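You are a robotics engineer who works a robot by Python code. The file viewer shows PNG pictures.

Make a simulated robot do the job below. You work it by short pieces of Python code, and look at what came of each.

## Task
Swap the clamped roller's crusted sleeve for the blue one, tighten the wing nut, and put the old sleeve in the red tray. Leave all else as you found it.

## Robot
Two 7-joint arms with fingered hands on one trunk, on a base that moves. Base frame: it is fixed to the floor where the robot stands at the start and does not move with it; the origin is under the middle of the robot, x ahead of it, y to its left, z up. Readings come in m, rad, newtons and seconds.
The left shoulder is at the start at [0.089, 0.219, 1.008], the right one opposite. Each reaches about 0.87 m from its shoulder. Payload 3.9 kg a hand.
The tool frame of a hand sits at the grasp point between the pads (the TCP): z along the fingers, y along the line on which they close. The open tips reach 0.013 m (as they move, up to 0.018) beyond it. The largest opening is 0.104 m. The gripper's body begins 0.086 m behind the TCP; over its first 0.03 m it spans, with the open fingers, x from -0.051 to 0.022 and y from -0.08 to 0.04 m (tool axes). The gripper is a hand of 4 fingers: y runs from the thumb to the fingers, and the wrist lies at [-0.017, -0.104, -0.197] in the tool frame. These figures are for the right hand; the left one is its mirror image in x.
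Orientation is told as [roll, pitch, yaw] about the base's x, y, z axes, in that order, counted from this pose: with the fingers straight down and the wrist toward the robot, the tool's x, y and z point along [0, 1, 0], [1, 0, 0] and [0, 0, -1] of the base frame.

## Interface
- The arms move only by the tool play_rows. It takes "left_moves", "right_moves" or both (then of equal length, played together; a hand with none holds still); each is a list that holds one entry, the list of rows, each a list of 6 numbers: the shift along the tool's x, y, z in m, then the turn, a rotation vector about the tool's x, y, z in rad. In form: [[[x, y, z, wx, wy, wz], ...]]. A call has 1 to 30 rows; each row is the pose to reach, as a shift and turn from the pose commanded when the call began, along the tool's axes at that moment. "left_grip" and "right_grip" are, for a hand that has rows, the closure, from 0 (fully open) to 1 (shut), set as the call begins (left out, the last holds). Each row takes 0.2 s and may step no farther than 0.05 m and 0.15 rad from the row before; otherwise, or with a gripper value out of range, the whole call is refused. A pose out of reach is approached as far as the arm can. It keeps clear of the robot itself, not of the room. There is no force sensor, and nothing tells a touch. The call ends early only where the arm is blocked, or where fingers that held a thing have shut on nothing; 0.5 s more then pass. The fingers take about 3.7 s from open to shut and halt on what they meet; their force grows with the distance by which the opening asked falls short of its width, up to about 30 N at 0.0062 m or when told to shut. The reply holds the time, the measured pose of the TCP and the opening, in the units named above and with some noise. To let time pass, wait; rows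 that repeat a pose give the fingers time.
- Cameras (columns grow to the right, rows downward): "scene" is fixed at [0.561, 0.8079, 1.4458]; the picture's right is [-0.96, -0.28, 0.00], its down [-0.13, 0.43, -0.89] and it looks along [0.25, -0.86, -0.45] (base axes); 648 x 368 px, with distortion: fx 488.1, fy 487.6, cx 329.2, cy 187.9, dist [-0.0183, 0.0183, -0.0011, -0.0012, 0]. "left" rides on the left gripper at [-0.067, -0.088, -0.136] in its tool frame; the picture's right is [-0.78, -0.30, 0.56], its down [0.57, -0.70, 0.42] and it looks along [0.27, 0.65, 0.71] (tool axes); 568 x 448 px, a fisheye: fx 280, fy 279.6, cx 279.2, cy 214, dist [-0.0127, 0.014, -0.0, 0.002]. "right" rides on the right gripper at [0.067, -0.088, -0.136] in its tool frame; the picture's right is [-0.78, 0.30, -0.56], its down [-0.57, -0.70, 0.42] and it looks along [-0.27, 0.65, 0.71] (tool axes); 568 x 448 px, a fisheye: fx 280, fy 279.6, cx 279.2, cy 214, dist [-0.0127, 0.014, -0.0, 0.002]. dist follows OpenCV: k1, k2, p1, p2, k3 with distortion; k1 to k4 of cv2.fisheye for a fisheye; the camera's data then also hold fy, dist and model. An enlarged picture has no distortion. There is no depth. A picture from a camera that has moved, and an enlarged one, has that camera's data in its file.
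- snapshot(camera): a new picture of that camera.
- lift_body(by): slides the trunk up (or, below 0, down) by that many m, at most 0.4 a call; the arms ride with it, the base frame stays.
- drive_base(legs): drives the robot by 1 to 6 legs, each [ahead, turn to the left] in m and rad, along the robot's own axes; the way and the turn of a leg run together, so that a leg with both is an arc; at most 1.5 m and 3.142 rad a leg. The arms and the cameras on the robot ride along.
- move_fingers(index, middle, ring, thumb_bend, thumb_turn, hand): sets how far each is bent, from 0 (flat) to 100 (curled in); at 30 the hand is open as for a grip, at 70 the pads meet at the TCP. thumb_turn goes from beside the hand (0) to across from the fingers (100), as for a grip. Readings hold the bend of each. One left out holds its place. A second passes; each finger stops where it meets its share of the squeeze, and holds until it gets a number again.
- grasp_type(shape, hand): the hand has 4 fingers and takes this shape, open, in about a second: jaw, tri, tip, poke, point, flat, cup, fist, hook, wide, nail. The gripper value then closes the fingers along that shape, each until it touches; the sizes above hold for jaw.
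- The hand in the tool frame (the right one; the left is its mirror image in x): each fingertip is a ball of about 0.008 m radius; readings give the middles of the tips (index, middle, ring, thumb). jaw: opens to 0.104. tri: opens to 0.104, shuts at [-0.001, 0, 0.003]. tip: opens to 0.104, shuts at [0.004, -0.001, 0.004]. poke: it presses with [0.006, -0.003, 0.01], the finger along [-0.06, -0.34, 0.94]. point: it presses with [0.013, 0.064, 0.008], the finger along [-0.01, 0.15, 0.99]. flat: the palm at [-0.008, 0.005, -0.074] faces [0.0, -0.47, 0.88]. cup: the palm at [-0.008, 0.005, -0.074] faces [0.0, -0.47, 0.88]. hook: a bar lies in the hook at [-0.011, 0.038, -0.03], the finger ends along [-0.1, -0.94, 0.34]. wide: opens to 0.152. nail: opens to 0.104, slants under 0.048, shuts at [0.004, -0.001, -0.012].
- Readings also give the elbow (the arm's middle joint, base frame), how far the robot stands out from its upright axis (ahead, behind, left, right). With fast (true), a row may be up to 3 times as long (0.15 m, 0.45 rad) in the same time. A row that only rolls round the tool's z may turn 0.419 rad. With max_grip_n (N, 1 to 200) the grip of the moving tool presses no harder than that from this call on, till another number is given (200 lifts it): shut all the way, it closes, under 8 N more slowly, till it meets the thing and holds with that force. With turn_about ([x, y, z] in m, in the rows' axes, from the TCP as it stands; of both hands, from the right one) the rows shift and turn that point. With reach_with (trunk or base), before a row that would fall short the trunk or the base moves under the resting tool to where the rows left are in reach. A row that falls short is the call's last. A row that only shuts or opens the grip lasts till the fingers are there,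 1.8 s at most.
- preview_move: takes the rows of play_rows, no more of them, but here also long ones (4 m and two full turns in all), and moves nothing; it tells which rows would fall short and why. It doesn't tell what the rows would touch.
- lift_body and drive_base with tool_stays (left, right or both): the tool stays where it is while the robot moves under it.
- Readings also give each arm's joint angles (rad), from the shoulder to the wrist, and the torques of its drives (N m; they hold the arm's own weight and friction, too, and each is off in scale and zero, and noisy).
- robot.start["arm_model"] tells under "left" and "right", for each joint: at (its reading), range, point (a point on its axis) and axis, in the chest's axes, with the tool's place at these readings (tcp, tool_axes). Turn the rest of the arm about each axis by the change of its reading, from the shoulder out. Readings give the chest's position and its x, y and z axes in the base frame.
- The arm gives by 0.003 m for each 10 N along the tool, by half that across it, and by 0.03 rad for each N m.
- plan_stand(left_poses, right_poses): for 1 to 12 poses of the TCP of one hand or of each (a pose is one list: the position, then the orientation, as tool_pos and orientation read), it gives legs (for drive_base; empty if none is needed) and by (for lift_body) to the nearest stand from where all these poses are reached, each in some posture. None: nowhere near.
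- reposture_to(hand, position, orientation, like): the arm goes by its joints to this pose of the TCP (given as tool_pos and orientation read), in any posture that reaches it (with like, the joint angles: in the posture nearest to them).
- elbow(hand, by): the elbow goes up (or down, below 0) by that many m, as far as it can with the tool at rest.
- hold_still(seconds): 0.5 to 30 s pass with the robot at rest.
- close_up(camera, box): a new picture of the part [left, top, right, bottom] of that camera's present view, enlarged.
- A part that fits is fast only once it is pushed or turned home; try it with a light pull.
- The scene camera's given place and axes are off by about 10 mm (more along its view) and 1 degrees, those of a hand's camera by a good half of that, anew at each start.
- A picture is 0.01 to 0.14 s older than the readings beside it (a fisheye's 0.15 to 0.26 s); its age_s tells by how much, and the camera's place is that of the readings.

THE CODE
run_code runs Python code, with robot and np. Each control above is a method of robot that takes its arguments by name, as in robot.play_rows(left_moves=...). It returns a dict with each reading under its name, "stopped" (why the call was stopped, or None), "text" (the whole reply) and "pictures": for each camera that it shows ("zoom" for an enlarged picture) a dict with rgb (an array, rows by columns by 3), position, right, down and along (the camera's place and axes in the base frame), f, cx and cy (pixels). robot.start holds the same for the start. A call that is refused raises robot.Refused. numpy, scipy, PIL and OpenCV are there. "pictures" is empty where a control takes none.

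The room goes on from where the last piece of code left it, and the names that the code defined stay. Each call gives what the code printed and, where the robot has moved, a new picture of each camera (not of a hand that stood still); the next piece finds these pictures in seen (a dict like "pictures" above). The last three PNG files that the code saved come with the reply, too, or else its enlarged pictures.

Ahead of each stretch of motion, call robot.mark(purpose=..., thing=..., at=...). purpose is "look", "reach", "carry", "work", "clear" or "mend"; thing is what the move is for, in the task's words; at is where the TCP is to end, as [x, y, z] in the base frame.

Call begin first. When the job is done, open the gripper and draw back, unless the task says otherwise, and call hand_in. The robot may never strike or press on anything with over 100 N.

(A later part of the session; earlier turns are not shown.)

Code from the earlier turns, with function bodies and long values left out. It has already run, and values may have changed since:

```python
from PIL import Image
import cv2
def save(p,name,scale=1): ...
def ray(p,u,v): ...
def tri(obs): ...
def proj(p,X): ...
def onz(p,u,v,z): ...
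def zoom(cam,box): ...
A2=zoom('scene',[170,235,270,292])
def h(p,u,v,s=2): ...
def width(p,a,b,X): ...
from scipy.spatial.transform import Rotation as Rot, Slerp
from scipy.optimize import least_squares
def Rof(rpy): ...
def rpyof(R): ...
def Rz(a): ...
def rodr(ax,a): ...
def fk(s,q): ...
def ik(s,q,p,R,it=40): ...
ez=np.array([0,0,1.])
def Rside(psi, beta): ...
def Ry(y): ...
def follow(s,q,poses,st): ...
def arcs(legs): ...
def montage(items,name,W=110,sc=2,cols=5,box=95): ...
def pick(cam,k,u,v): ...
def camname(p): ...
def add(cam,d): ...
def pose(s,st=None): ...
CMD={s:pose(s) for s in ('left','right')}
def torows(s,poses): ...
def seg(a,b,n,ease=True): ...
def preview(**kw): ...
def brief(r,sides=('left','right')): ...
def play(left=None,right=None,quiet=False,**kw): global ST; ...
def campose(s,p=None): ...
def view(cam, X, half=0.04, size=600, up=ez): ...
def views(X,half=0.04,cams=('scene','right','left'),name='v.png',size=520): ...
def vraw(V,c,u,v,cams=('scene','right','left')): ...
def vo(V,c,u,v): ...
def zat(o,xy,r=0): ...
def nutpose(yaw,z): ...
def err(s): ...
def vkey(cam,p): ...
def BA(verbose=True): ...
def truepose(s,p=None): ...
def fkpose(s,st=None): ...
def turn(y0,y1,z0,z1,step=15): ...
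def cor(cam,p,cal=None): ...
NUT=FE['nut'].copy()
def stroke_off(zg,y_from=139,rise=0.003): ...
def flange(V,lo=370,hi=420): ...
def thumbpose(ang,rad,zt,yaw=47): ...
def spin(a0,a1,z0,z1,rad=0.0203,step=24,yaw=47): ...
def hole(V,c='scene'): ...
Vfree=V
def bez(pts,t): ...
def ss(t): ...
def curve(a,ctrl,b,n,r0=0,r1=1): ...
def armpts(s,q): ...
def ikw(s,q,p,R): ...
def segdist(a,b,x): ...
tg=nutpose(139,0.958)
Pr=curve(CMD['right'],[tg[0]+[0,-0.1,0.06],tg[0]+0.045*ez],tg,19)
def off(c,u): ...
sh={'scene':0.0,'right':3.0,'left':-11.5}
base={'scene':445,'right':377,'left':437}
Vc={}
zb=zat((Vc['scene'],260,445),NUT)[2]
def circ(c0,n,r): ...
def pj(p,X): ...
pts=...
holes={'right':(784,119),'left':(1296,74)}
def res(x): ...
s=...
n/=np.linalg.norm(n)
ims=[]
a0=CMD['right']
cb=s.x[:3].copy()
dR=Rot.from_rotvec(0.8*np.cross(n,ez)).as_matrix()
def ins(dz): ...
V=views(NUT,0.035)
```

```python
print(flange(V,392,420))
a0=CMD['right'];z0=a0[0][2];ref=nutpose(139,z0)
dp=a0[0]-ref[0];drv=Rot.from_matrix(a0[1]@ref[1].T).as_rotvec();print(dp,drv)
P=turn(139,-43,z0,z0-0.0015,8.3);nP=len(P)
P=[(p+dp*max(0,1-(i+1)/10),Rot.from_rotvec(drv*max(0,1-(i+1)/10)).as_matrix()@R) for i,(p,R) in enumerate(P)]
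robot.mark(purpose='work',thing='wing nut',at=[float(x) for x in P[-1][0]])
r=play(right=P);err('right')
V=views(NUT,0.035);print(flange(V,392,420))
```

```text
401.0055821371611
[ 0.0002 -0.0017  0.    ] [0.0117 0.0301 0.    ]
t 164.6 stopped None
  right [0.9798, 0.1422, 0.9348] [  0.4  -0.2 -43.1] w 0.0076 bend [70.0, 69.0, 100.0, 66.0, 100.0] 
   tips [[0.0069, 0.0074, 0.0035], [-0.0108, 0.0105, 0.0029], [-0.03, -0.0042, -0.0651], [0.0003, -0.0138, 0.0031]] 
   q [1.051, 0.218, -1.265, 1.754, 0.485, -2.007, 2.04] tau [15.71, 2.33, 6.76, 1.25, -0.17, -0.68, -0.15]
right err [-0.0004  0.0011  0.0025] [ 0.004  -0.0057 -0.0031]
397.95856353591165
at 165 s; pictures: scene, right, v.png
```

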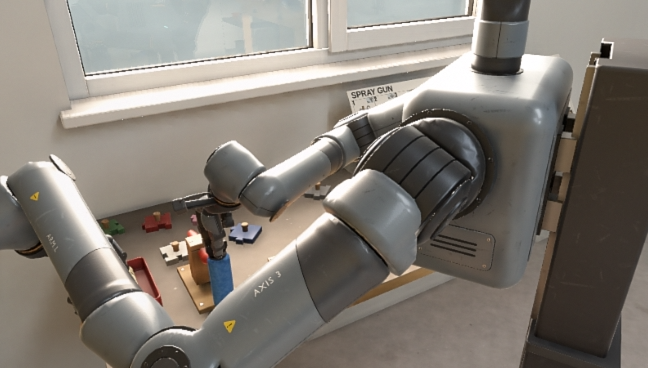

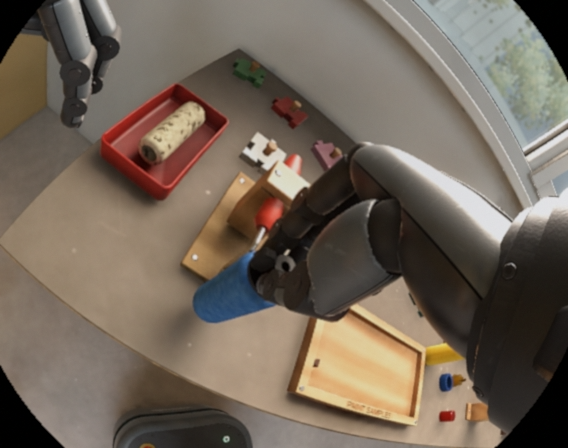

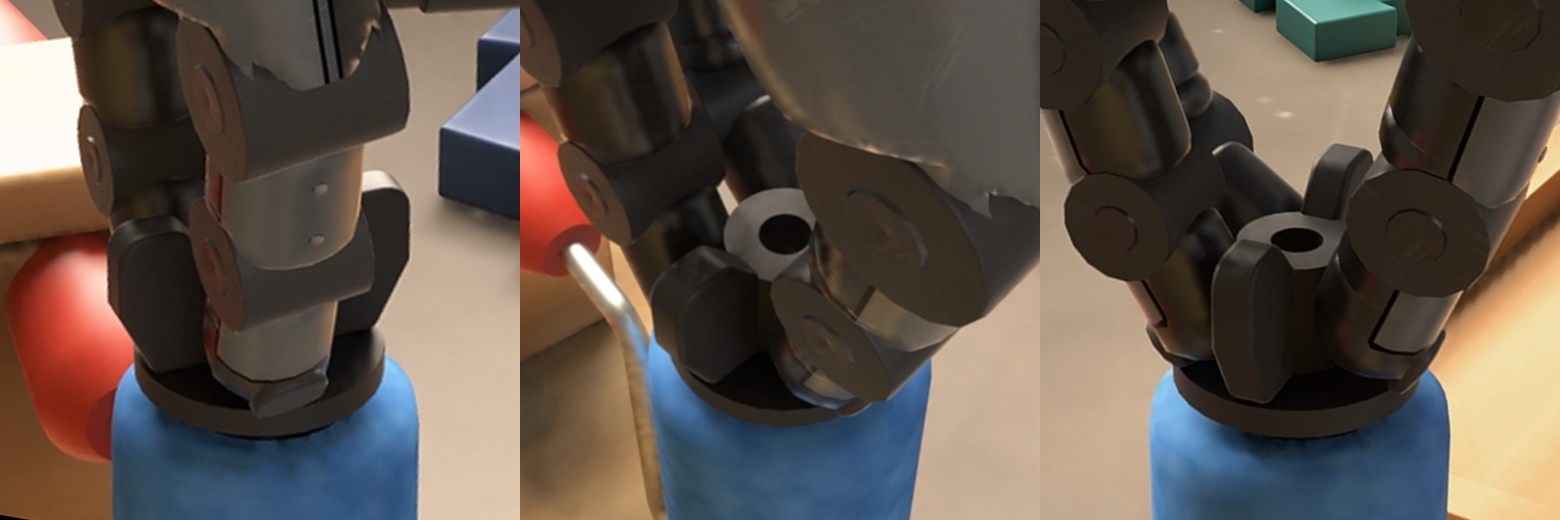

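```python
r=play(right=[CMD['right']],right_grip=0.5,quiet=True)
V=views(NUT,0.035,name='v1.png');print(hole(V))
zc=CMD['right'][0][2]-0.0025;zt0=0.9362
P=[thumbpose(137-12*t,0.0335-0.0128*t,zc+(zt0-zc)*t,-43+90*t) for t in np.arange(1,12)/11]+spin(125,-282,zt0,zt0-0.001,rad=0.020)
r=play(right=P);err('right')
V=views(NUT,0.035);print(hole(V))
```

```text
[]
t 172.2 stopped None
  right [1.0034, 0.1863, 0.9371] [ 0.2  0.1 46.8] w 0.0513 bend [49.0, 50.0, 95.0, 51.0, 99.0] 
   tips [[0.0098, 0.0332, 0.0046], [-0.0109, 0.0341, 0.0039], [-0.0296, -0.007, -0.0544], [0.0016, -0.0331, 0.0027]] 
   q [1.208, 0.559, -1.333, 1.845, 0.927, -0.935, 0.618] tau [22.28, 3.66, 10.41, 0.21, -1.09, 0.76, -0.17]
right err [-0.0019 -0.0003  0.0008] [-0.0004  0.0016 -0.0028]
[]
at 172 s; pictures: scene, right, v1.png, v.png
```

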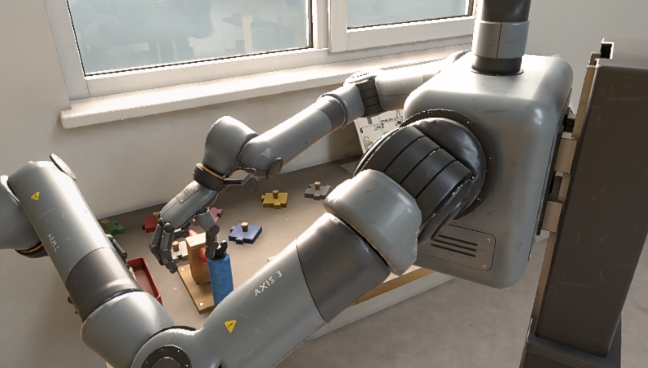

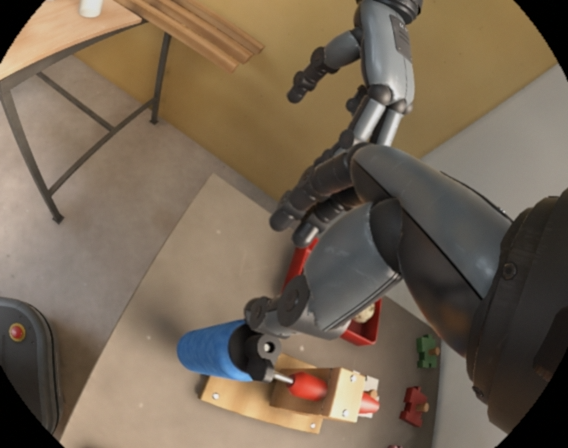

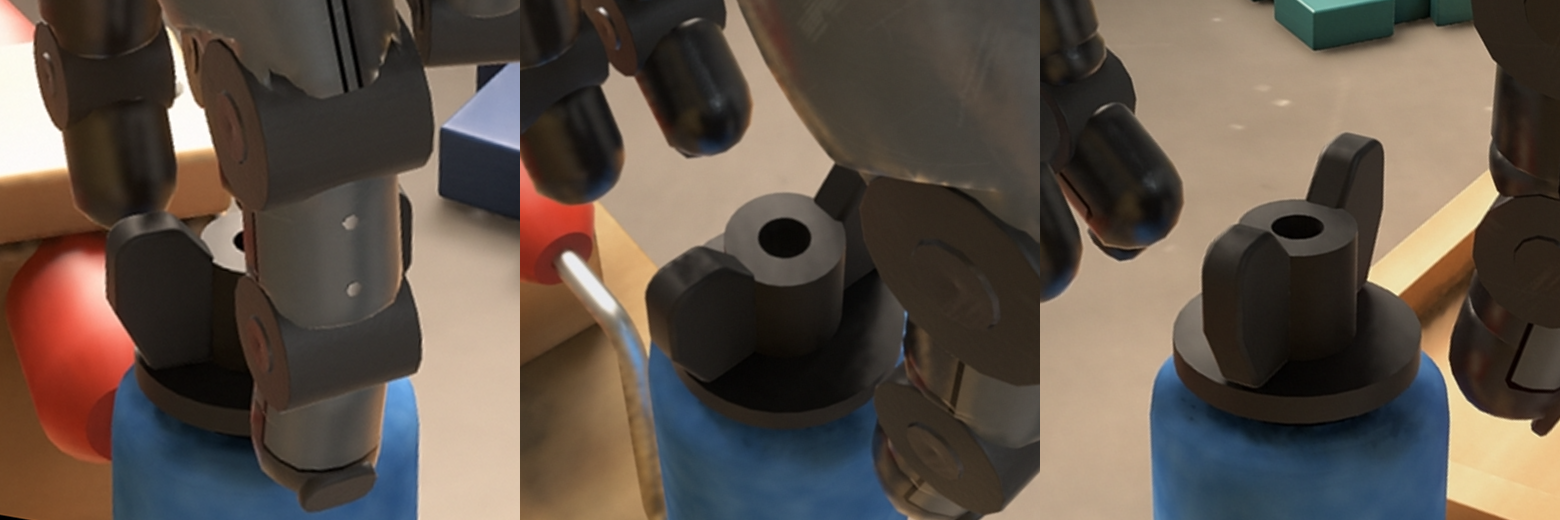

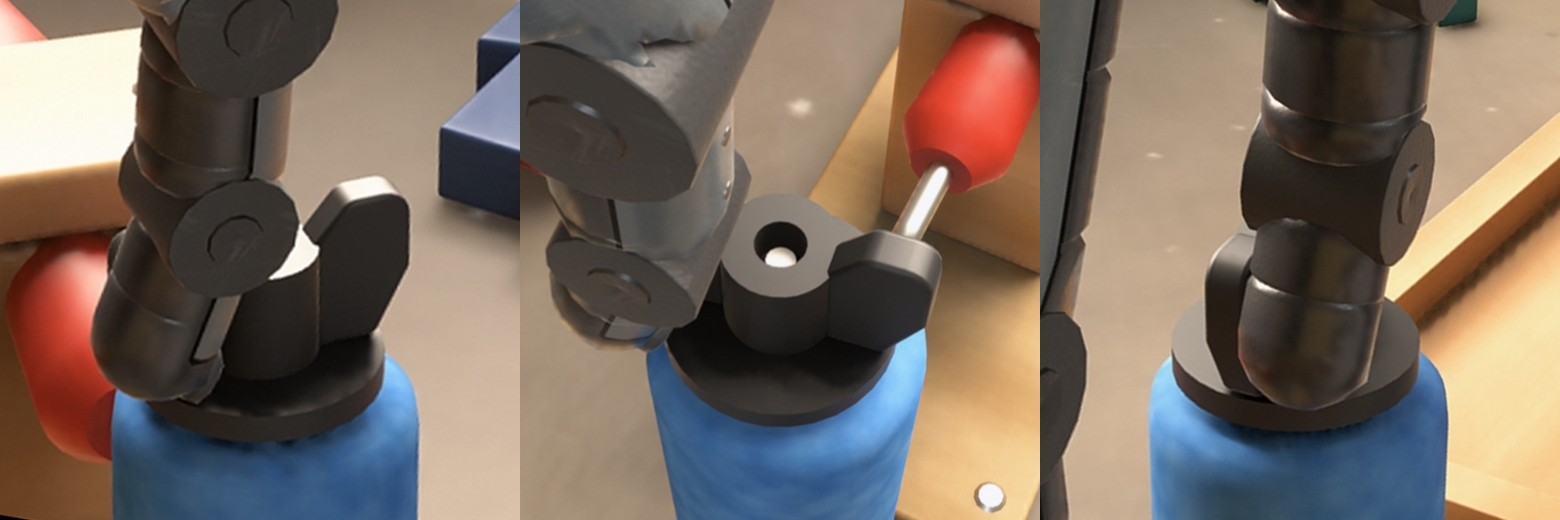

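```python
f=flange(V,400,425);left_t=(425.85-f)/6.08;print(f,left_t)
if left_t>2.2:
    r=play(right=spin(-282,-1002,zt0-0.001,zt0-0.003,rad=0.020));err('right')
    V=views(NUT,0.035);f=flange(V,410,435);print(f,(425.85-f)/6.08)
```

```text
403.7290268456376 3.638317953020139
t 178.9 stopped None
  right [1.0044, 0.1857, 0.9355] [ 0.2  0.1 46.8] w 0.0513 bend [49.0, 50.0, 95.0, 50.0, 99.0] 
   tips [[0.0098, 0.0332, 0.0046], [-0.0109, 0.0341, 0.0039], [-0.0296, -0.007, -0.0544], [0.0022, -0.033, 0.0025]] 
   q [1.197, 0.553, -1.33, 1.84, 0.922, -0.937, 0.613] tau [21.85, 3.28, 10.36, 0.72, -1.13, 0.67, -0.07]
right err [-0.0014 -0.0006  0.0003] [ 0.0014  0.0022 -0.002 ]
414.8507511430438 1.8090869830520113
at 179 s; pictures: scene, v.png
```

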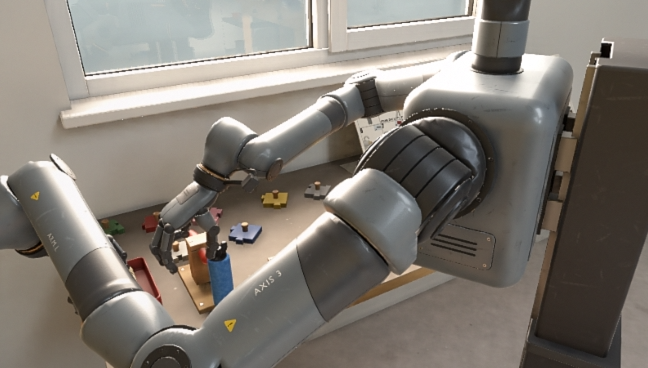

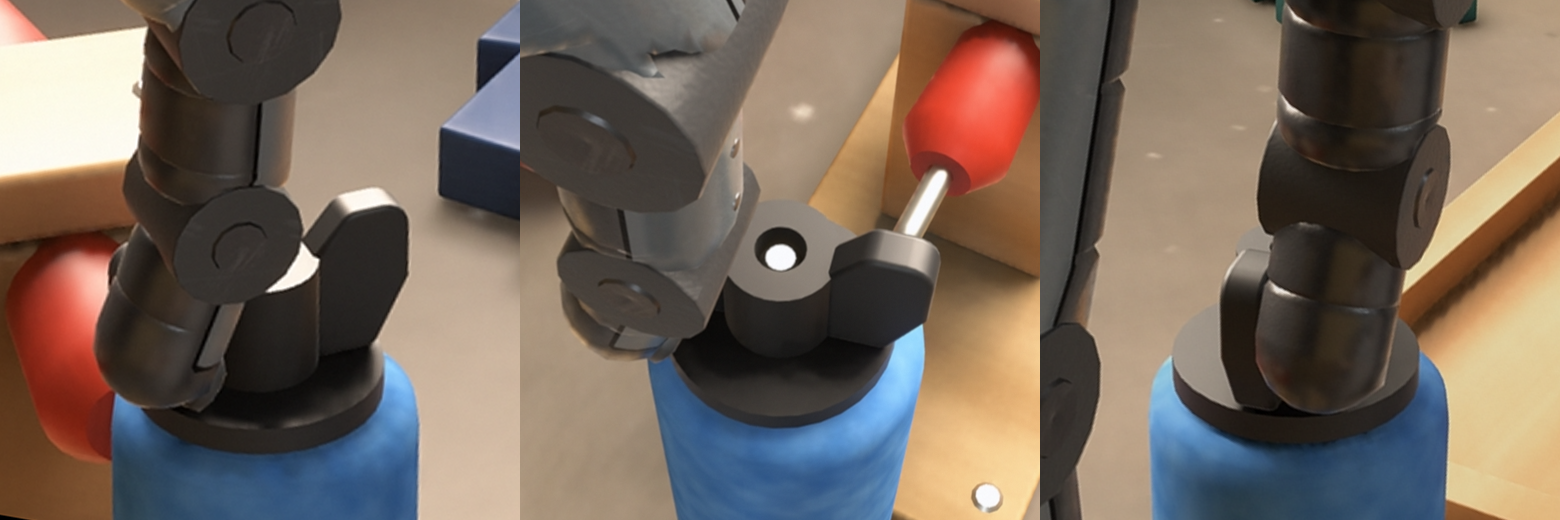

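```python
def rewarp(raw,Vv,cam='scene'):
    z=cor(cam,raw);size=Vv['rgb'].shape[0]
    Kz=np.array([[z['f'],0,z['cx']],[0,z['f'],z['cy']],[0,0,1]]);Kv=np.array([[Vv['f'],0,Vv['cx']],[0,Vv['f'],Vv['cy']],[0,0,1]])
    Hm=Kv@np.array([Vv['right'],Vv['down'],Vv['along']])@np.linalg.inv(np.array([z['right'],z['down'],z['along']]))@np.linalg.inv(Kz)
    return cv2.warpPerspective(z['rgb'],Hm,(size,size),flags=cv2.INTER_CUBIC)
I0=rewarp(A2,V['scene'])
def edge(im,x0,x1,lo,hi,sg):
    g=im[:,x0:x1].astype(float).max(2).mean(1);d=sg*np.diff(g);i=lo+np.argmax(d[lo:hi]);w=np.clip(d[i-3:i+4],0,None);return round(float((w*np.arange(i-3,i+4)).sum()/w.sum()+.5),2)
def heights(im): return edge(im,280,290,255,305,-1),edge(im,250,270,436,470,1),edge(im,340,350,410,460,1)
for nm,im in (('tight',I0),('free',Vfree['scene']['rgb']),('now',V['scene']['rgb'])): print(nm,heights(im))
Image.fromarray(np.hstack([I0,Vfree['scene']['rgb'],V['scene']['rgb']])).save('cmp.png')
def wingang(c,u,v,z):
    w=onz(*vo(V,c,u,v),z)-NUT;return np.degrees(np.arctan2(w[1],w[0]))%180,np.hypot(*w[:2])
print(wingang('scene',364,196,0.9395),wingang('right',893,250,0.9395))
```

```text
tight (292.22, 457.19, 437.13)
free (265.99, 441.47, 413.29)
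now (288.85, 454.17, 435.59)
(np.float64(53.02256604129238), np.float64(0.015032480556906059)) (np.float64(63.700749126492894), np.float64(0.014875228584977624))
at 179 s; pictures: cmp.png
```

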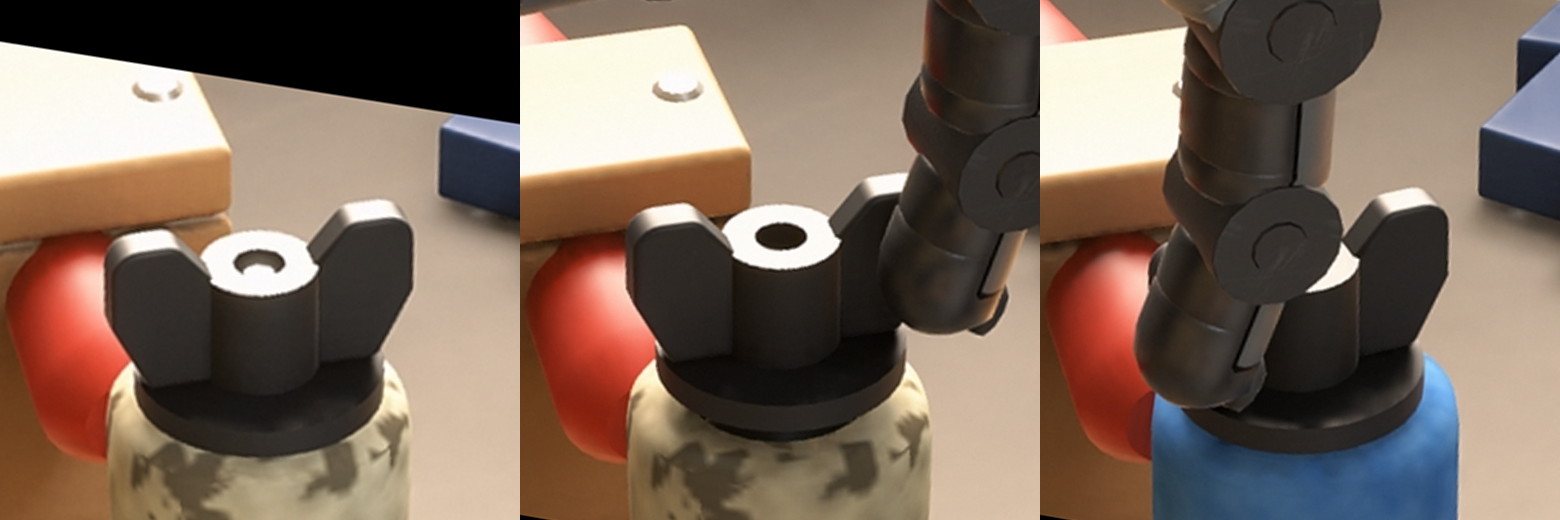

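```python
r=play(right=spin(-1002,-1162,zt0-0.003,zt0-0.0035,rad=0.020,step=20));err('right')
V=views(NUT,0.035);print(heights(V['scene']['rgb']))
preview(right=[nutpose(152,0.933),nutpose(160,0.933),nutpose(90,0.933)]);
```

```text
t 181.1 stopped None
  right [1.0057, 0.145, 0.9346] [ 0.1  0.1 46.8] w 0.0523 bend [49.0, 50.0, 95.0, 50.0, 100.0] 
   tips [[0.0098, 0.0332, 0.0046], [-0.0109, 0.0341, 0.0039], [-0.0296, -0.007, -0.0544], [-0.0018, -0.0348, 0.0019]] 
   q [1.161, 0.665, -1.311, 1.906, 0.953, -0.915, 0.55] tau [20.67, 3.19, 8.74, 1.92, 0.03, 0.48, 0.07]
right err [ 0.0019 -0.0015 -0.0025] [-0.0002  0.0023 -0.0005]
(291.8, 456.88, 438.27)
every row is in reach
right fingertips at the last pose, as now bent (base frame): [[0.966, 0.176, 0.928], [0.987, 0.176, 0.928], [1.006, 0.135, 0.986], [0.978, 0.107, 0.93]]
at 181 s; pictures: scene, right, v.png
```

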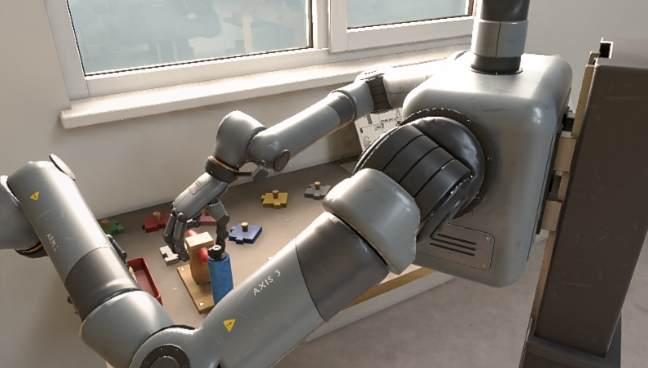

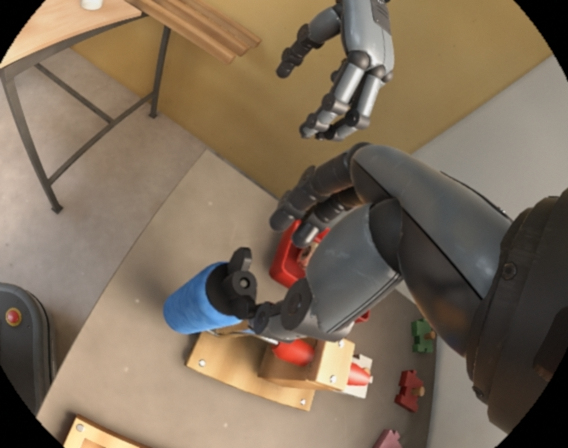

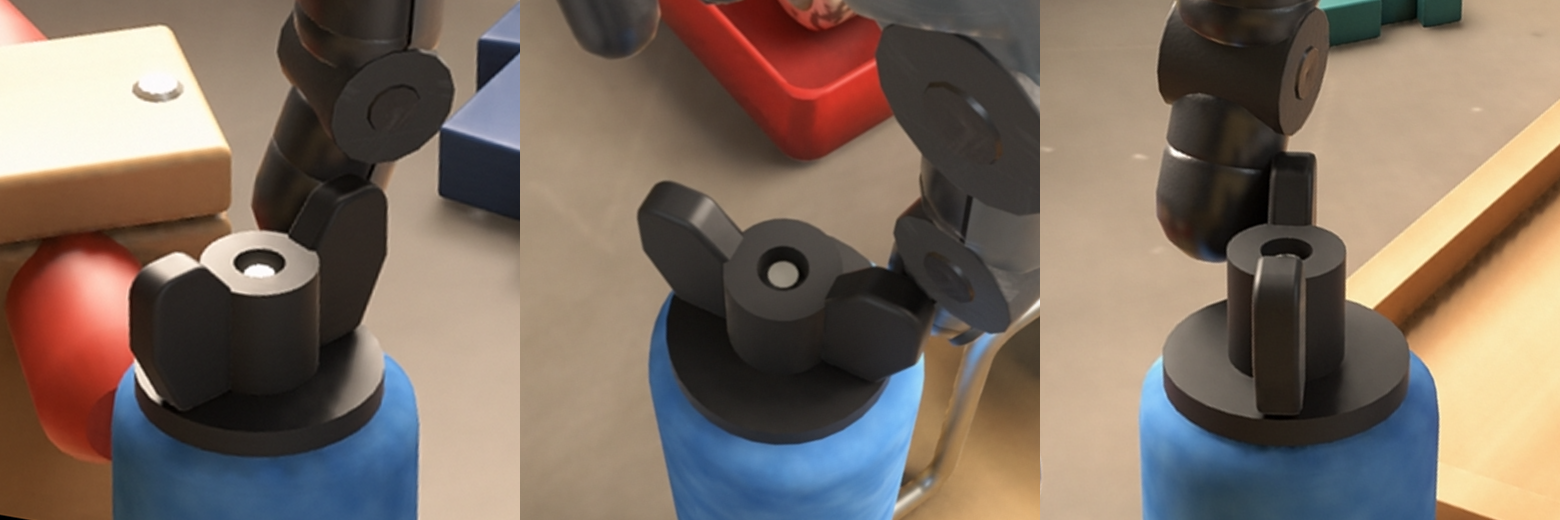

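```python
def wing2(c,a,b,z=0.9388):
    w=onz(*vo(V,c,*a),z)-onz(*vo(V,c,*b),z);return np.degrees(np.arctan2(w[1],w[0]))%180
print(wing2('scene',(168,267),(347,183)),wing2('left',(1279,266),(1293,157)),wing2('right',(678,197),(884,282)))
zg=0.9328;Y0=157;zc=CMD['right'][0][2]-0.0025
tg=nutpose(Y0,zg)
P=[thumbpose(278+(Y0+180-278)*t,0.020+0.0135*min(1,1.5*t),zc+(zg-0.0025-zc)*t,47+(Y0-47)*t) for t in np.arange(1,14)/14]+[tg]
robot.mark(purpose='reach',thing='wing nut',at=[float(x) for x in tg[0]])
r=play(right=P);err('right')
if not r['stopped']:
    robot.mark(purpose='work',thing='wing nut',at=[float(x) for x in tg[0]])
    r=play(right=[CMD['right']],right_grip=1.0,max_grip_n=30);err('right')
    V=views(NUT,0.035,name='v1.png')
    r=play(right=turn(Y0,120,zg,zg,7));err('right')
    V=views(NUT,0.035)
```

```text
73.92712291642562 75.32737454279858 75.51016339176077
t 184.2 stopped None
  right [0.9762, 0.14, 0.9319] [  0.1  -0.1 157. ] w 0.0538 bend [49.0, 50.0, 95.0, 48.0, 100.0] 
   tips [[0.0098, 0.0332, 0.0046], [-0.0109, 0.0341, 0.0039], [-0.0296, -0.007, -0.0544], [-0.0008, -0.0358, 0.0028]] 
   q [1.37, 0.222, -1.168, 1.114, 1.96, -1.73, -1.778] tau [25.57, 4.14, 7.51, 0.52, 0.23, -0.1, -0.07]
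right err [ 0.0004 -0.0001  0.0005] [0.0044 0.0003 0.0024]
t 186.7 stopped None
  right [0.9772, 0.1395, 0.9324] [  0.1   0.1 156.9] w 0.0039 bend [70.0, 69.0, 98.0, 67.0, 100.0] 
   tips [[0.0074, 0.008, 0.0029], [-0.0117, 0.0094, 0.0035], [-0.0298, -0.0077, -0.0583], [-0.0003, -0.0133, 0.0032]] 
   q [1.37, 0.222, -1.169, 1.11, 1.958, -1.73, -1.778] tau [25.34, 2.24, 8.27, 1.14, 0.92, 0.2, -0.1]
right err [-0.0002 -0.0026 -0.0003] [-0.0008  0.0027 -0.0031]
t 188.3 stopped None
  right [0.9756, 0.1405, 0.9315] [ -0.1   0.1 120.6] w 0.004 bend [71.0, 68.0, 100.0, 66.0, 100.0] 
   tips [[0.0068, 0.0065, 0.003], [-0.012, 0.0098, 0.0042], [-0.0294, -0.0042, -0.0631], [-0.0035, -0.0135, 0.0021]] 
   q [1.269, 0.475, -1.169, 1.47, 1.927, -1.314, -1.183] tau [25.76, 2.5, 10.34, 1.06, 0.47, 1.31, 0.09]
right err [-0.0015 -0.0024 -0.0006] [ 0.0016 -0.0026  0.0089]
at 188 s; pictures: scene, right, v1.png, v.png
```

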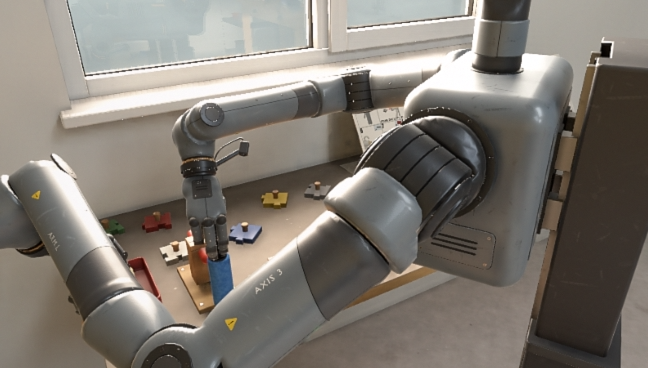

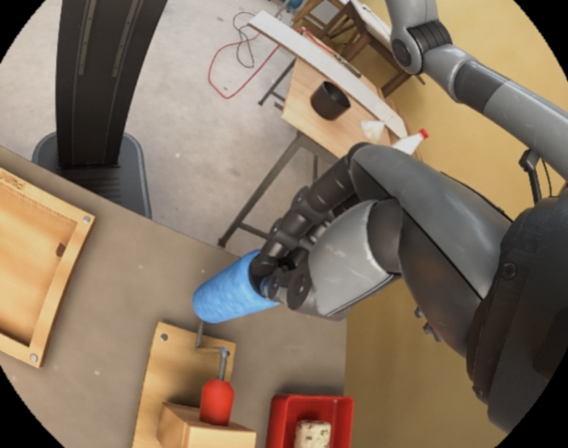

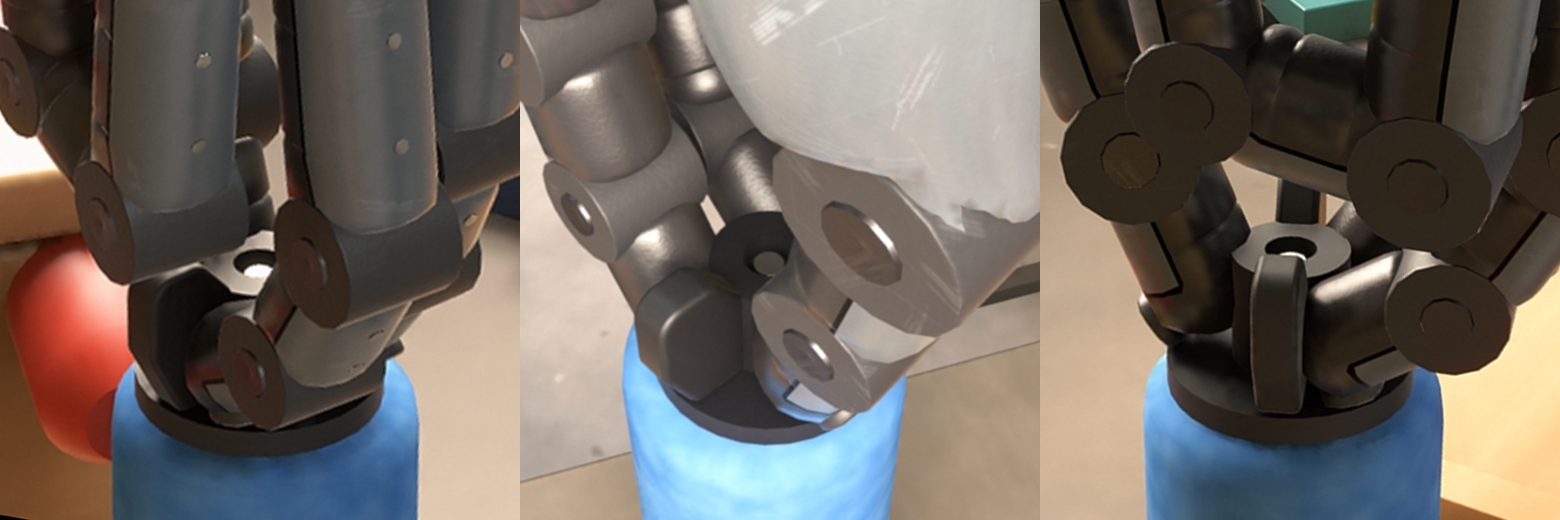

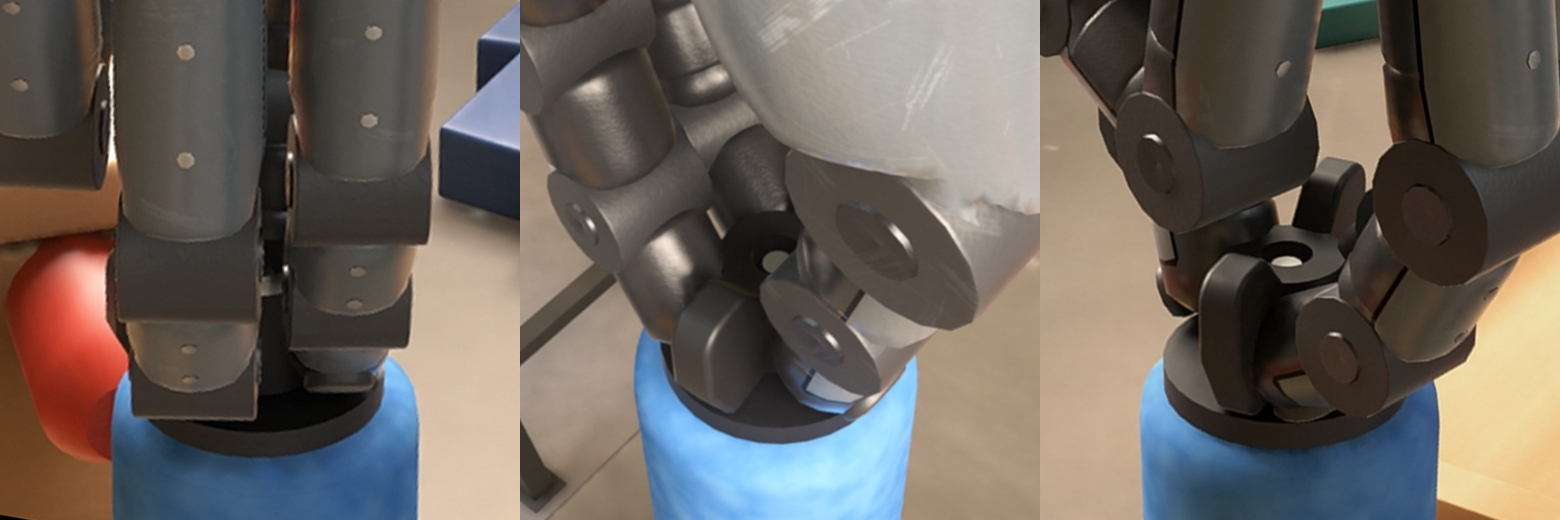

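```python
print(wing2('left',(1238,262),(1338,163)))
r=play(right=turn(120,104,zg,zg,5.5));err('right')
V=views(NUT,0.035)
```

```text
53.467486004129654
t 189.2 stopped None
  right [0.9722, 0.1405, 0.931] [  0.1  -0.3 105. ] w 0.0039 bend [72.0, 66.0, 100.0, 66.0, 100.0] 
   tips [[0.0073, 0.0025, 0.0013], [-0.0116, 0.0122, 0.0043], [-0.0294, -0.0042, -0.0631], [-0.0017, -0.0126, 0.0026]] 
   q [1.23, 0.572, -1.187, 1.627, 1.834, -1.133, -0.89] tau [25.39, 3.41, 11.95, -0.52, -0.89, 2.12, 0.1]
right err [-0.0045 -0.0023  0.0003] [0.0058 0.0004 0.0157]
at 189 s; pictures: scene, right, v.png
```

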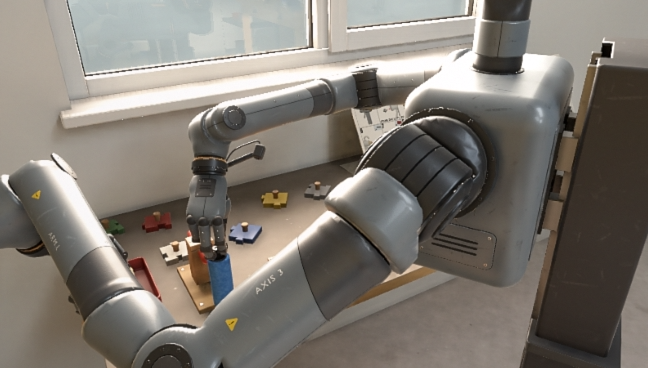

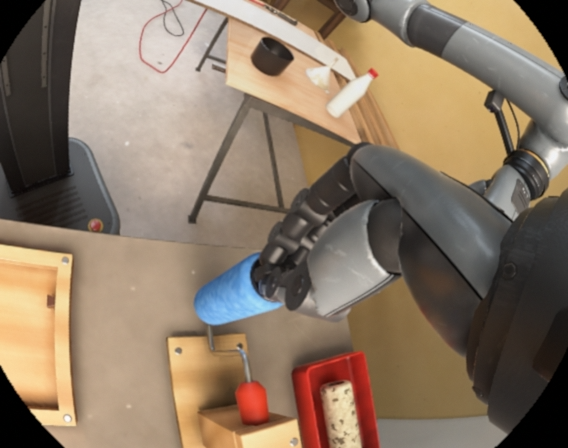

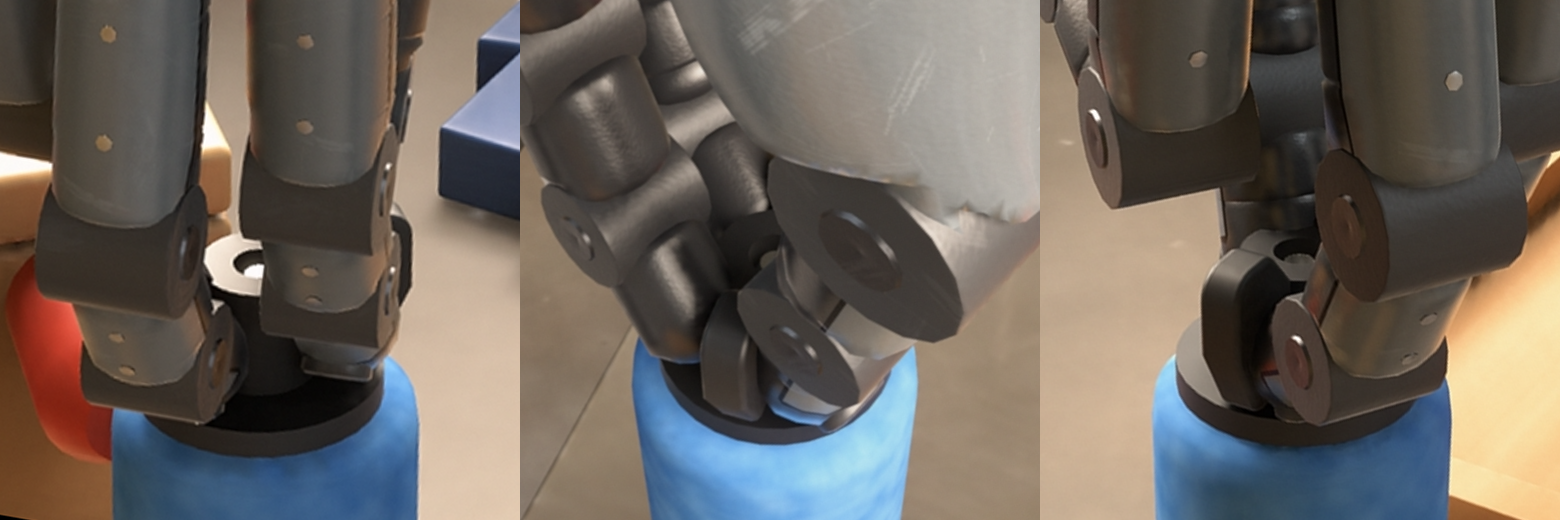

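```python
w=onz(*vo(V,'left',1240,261),0.9388)-onz(*vo(V,'left',1298,250),0.9328);print(np.degrees(np.arctan2(w[1],w[0])),np.hypot(*w[:2]))
I1=V['scene']['rgb'];print(heights(I1))
Image.fromarray(np.hstack([I0[150:480,280:450],I1[150:480,280:450]])).resize((1020,990),Image.BICUBIC).save('cmp.png')
```

```text
50.531855769820496 0.015630717986937753
(301.79, 457.32, 438.33)
at 189 s; pictures: cmp.png
```

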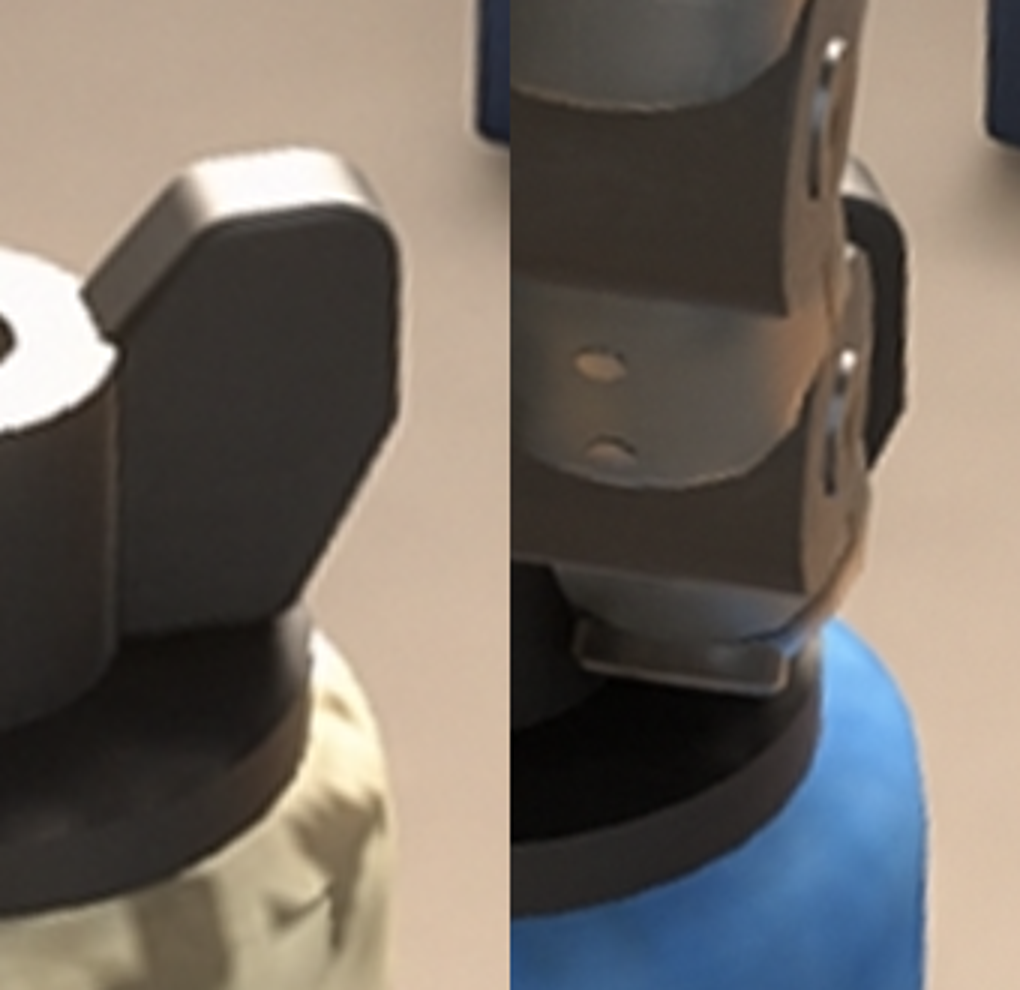

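```python
r=play(right=turn(104,98,zg,zg,2));err('right')
V=views(NUT,0.035);I2=V['scene']['rgb']
Image.fromarray(np.hstack([im[150:400,300:450] for im in (I0,I1,I2)])).resize((1350,750),Image.BICUBIC).save('cmp.png')
```

```text
t 190.1 stopped None
  right [0.9716, 0.1405, 0.933] [ 0.6 -0.4 99.4] w 0.0049 bend [73.0, 65.0, 100.0, 65.0, 100.0] 
   tips [[0.0069, -0.0002, 0.0012], [-0.0113, 0.0126, 0.0042], [-0.0294, -0.0042, -0.0631], [-0.0033, -0.0144, 0.0014]] 
   q [1.239, 0.607, -1.215, 1.676, 1.808, -1.063, -0.777] tau [24.79, 4.0, 11.78, -0.77, -1.0, 2.41, 0.2]
right err [-0.0051 -0.0027  0.0003] [0.0046 0.0107 0.0219]
at 190 s; pictures: scene, right, v.png, cmp.png
```

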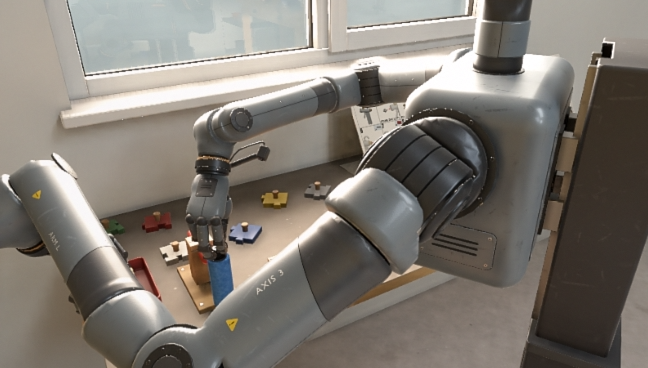

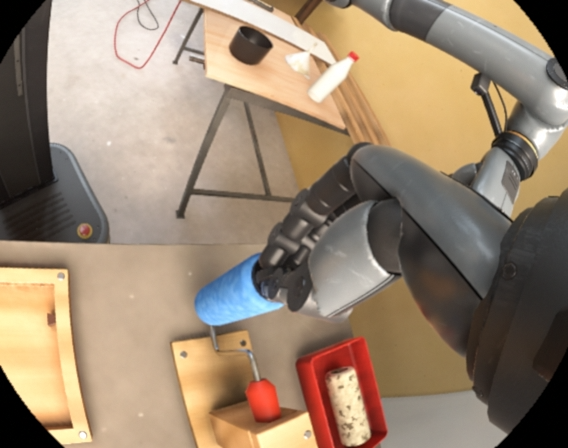

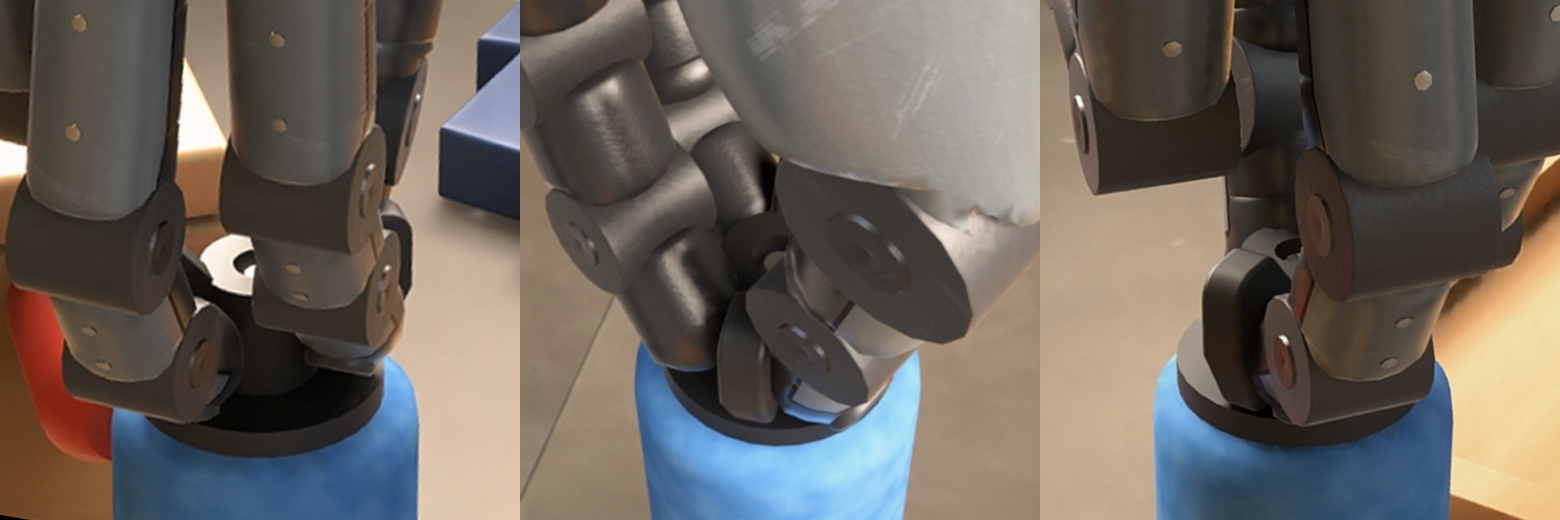

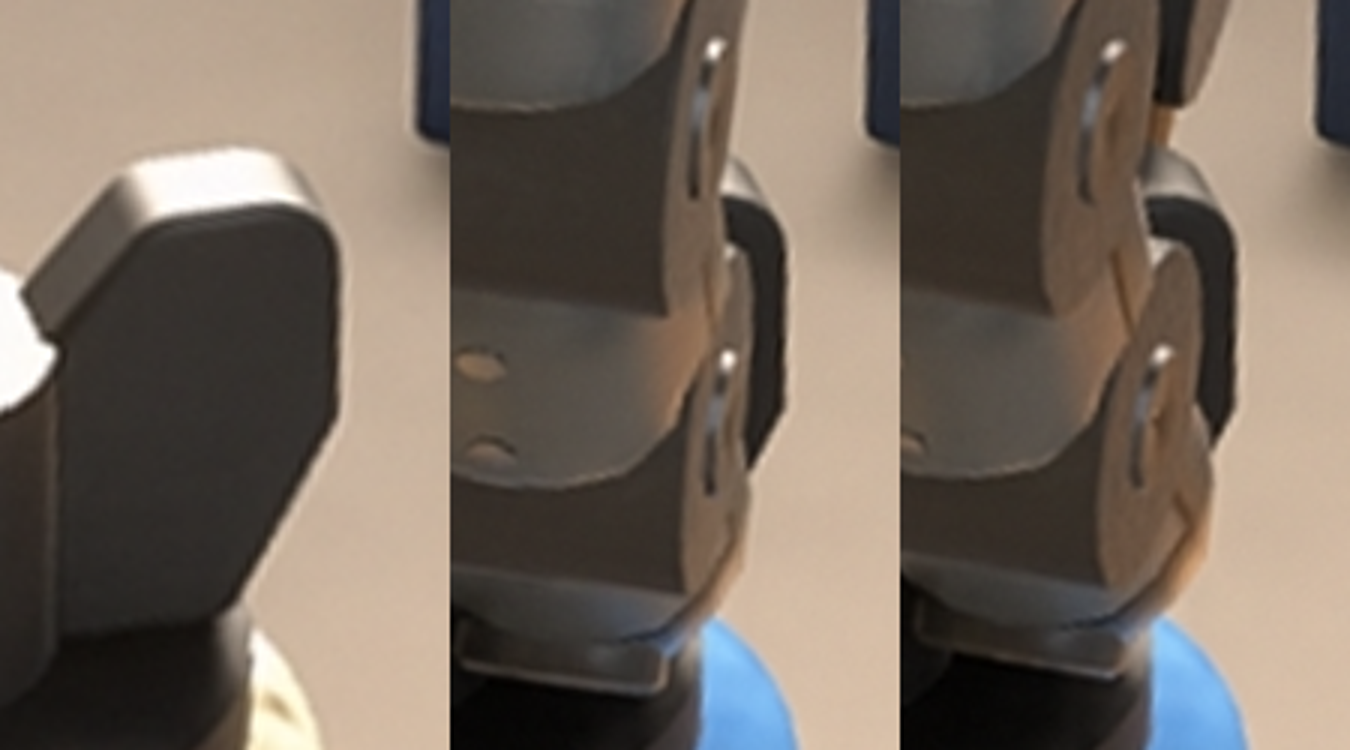

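```python
tg=(np.array([0.92,-0.03,1.06]),Ry(60))
robot.mark(purpose='clear',thing='wing nut',at=[float(x) for x in tg[0]])
r=play(right=[CMD['right']],right_grip=0.45);err('right')
if not r['stopped'] and r['right_gripper_width']>0.045:
    a0=CMD['right'];P=curve(a0,[a0[0]+0.08*ez,a0[0]+0.13*ez],tg,11,0.2,1)
    pv=preview(right=P)
    if 'every row' in pv['text']:
        r=play(right=P,left=[CMD['left']]*len(P),right_grip=0.0,left_grip=0.0)
V=views(NUT,0.035,cams=('scene','left'));I3=V['scene']['rgb'];print(heights(I0),heights(I3))
Image.fromarray(np.hstack([I0,I3,V['left']['rgb']])).save('v.png')
W=views(np.array([1.08,0.12,0.83]),0.2,cams=('right','left'),name='v1.png',size=700)
```

```text
t 191.8 stopped None
  right [0.9767, 0.1422, 0.932] [ 0.1  0.  98.1] w 0.058 bend [48.0, 48.0, 95.0, 47.0, 100.0] 
   tips [[0.0103, 0.0364, 0.0038], [-0.0108, 0.0368, 0.0041], [-0.0295, -0.0068, -0.0539], [0.0, -0.0382, 0.003]] 
   q [1.243, 0.609, -1.22, 1.679, 1.789, -1.049, -0.752] tau [23.44, 4.63, 9.78, 0.55, 0.02, 0.51, -0.06]
right err [ 0.0007 -0.0005 -0.0009] [-0.0001  0.0025  0.0012]
every row is in reach
right fingertips at the last pose, as now bent (base frame): [[0.929, 0.006, 1.055], [0.948, -0.003, 1.055], [0.942, -0.051, 1.113], [0.901, -0.063, 1.056]]
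t 194.4 stopped None
  left [1.0977, 0.3098, 0.9407] [  0.   -0.1 -88.2] w 0.0966 bend [30.0, 30.0, 95.0, 36.0, 98.0] 
   tips [[-0.0117, 0.0591, 0.0031], [0.011, 0.0608, 0.0038], [0.0302, -0.0076, -0.0546], [-0.0002, -0.0602, 0.0012]] 
   q [0.483, 0.866, -0.178, 1.651, 1.499, -1.546, -0.899] tau [14.48, 9.71, 7.56, 4.88, -0.15, 0.44, 0.05]
  right [0.9202, -0.0309, 1.0607] [ 0.3 -0.2 59.9] w 0.0964 bend [31.0, 30.0, 95.0, 34.0, 97.0] 
   tips [[0.0118, 0.057, 0.0035], [-0.0107, 0.06, 0.0037], [-0.0295, -0.0068, -0.0539], [0.0003, -0.0605, 0.0009]] 
   q [1.201, 1.421, -1.018, 2.309, 1.794, -0.916, -0.115] tau [17.37, 5.99, 9.06, -1.56, -0.32, 0.71, -0.03]
(292.22, 457.19, 437.13) (292.09, 457.22, 437.9)
at 195 s; pictures: scene, right, left, v.png, v1.png
```

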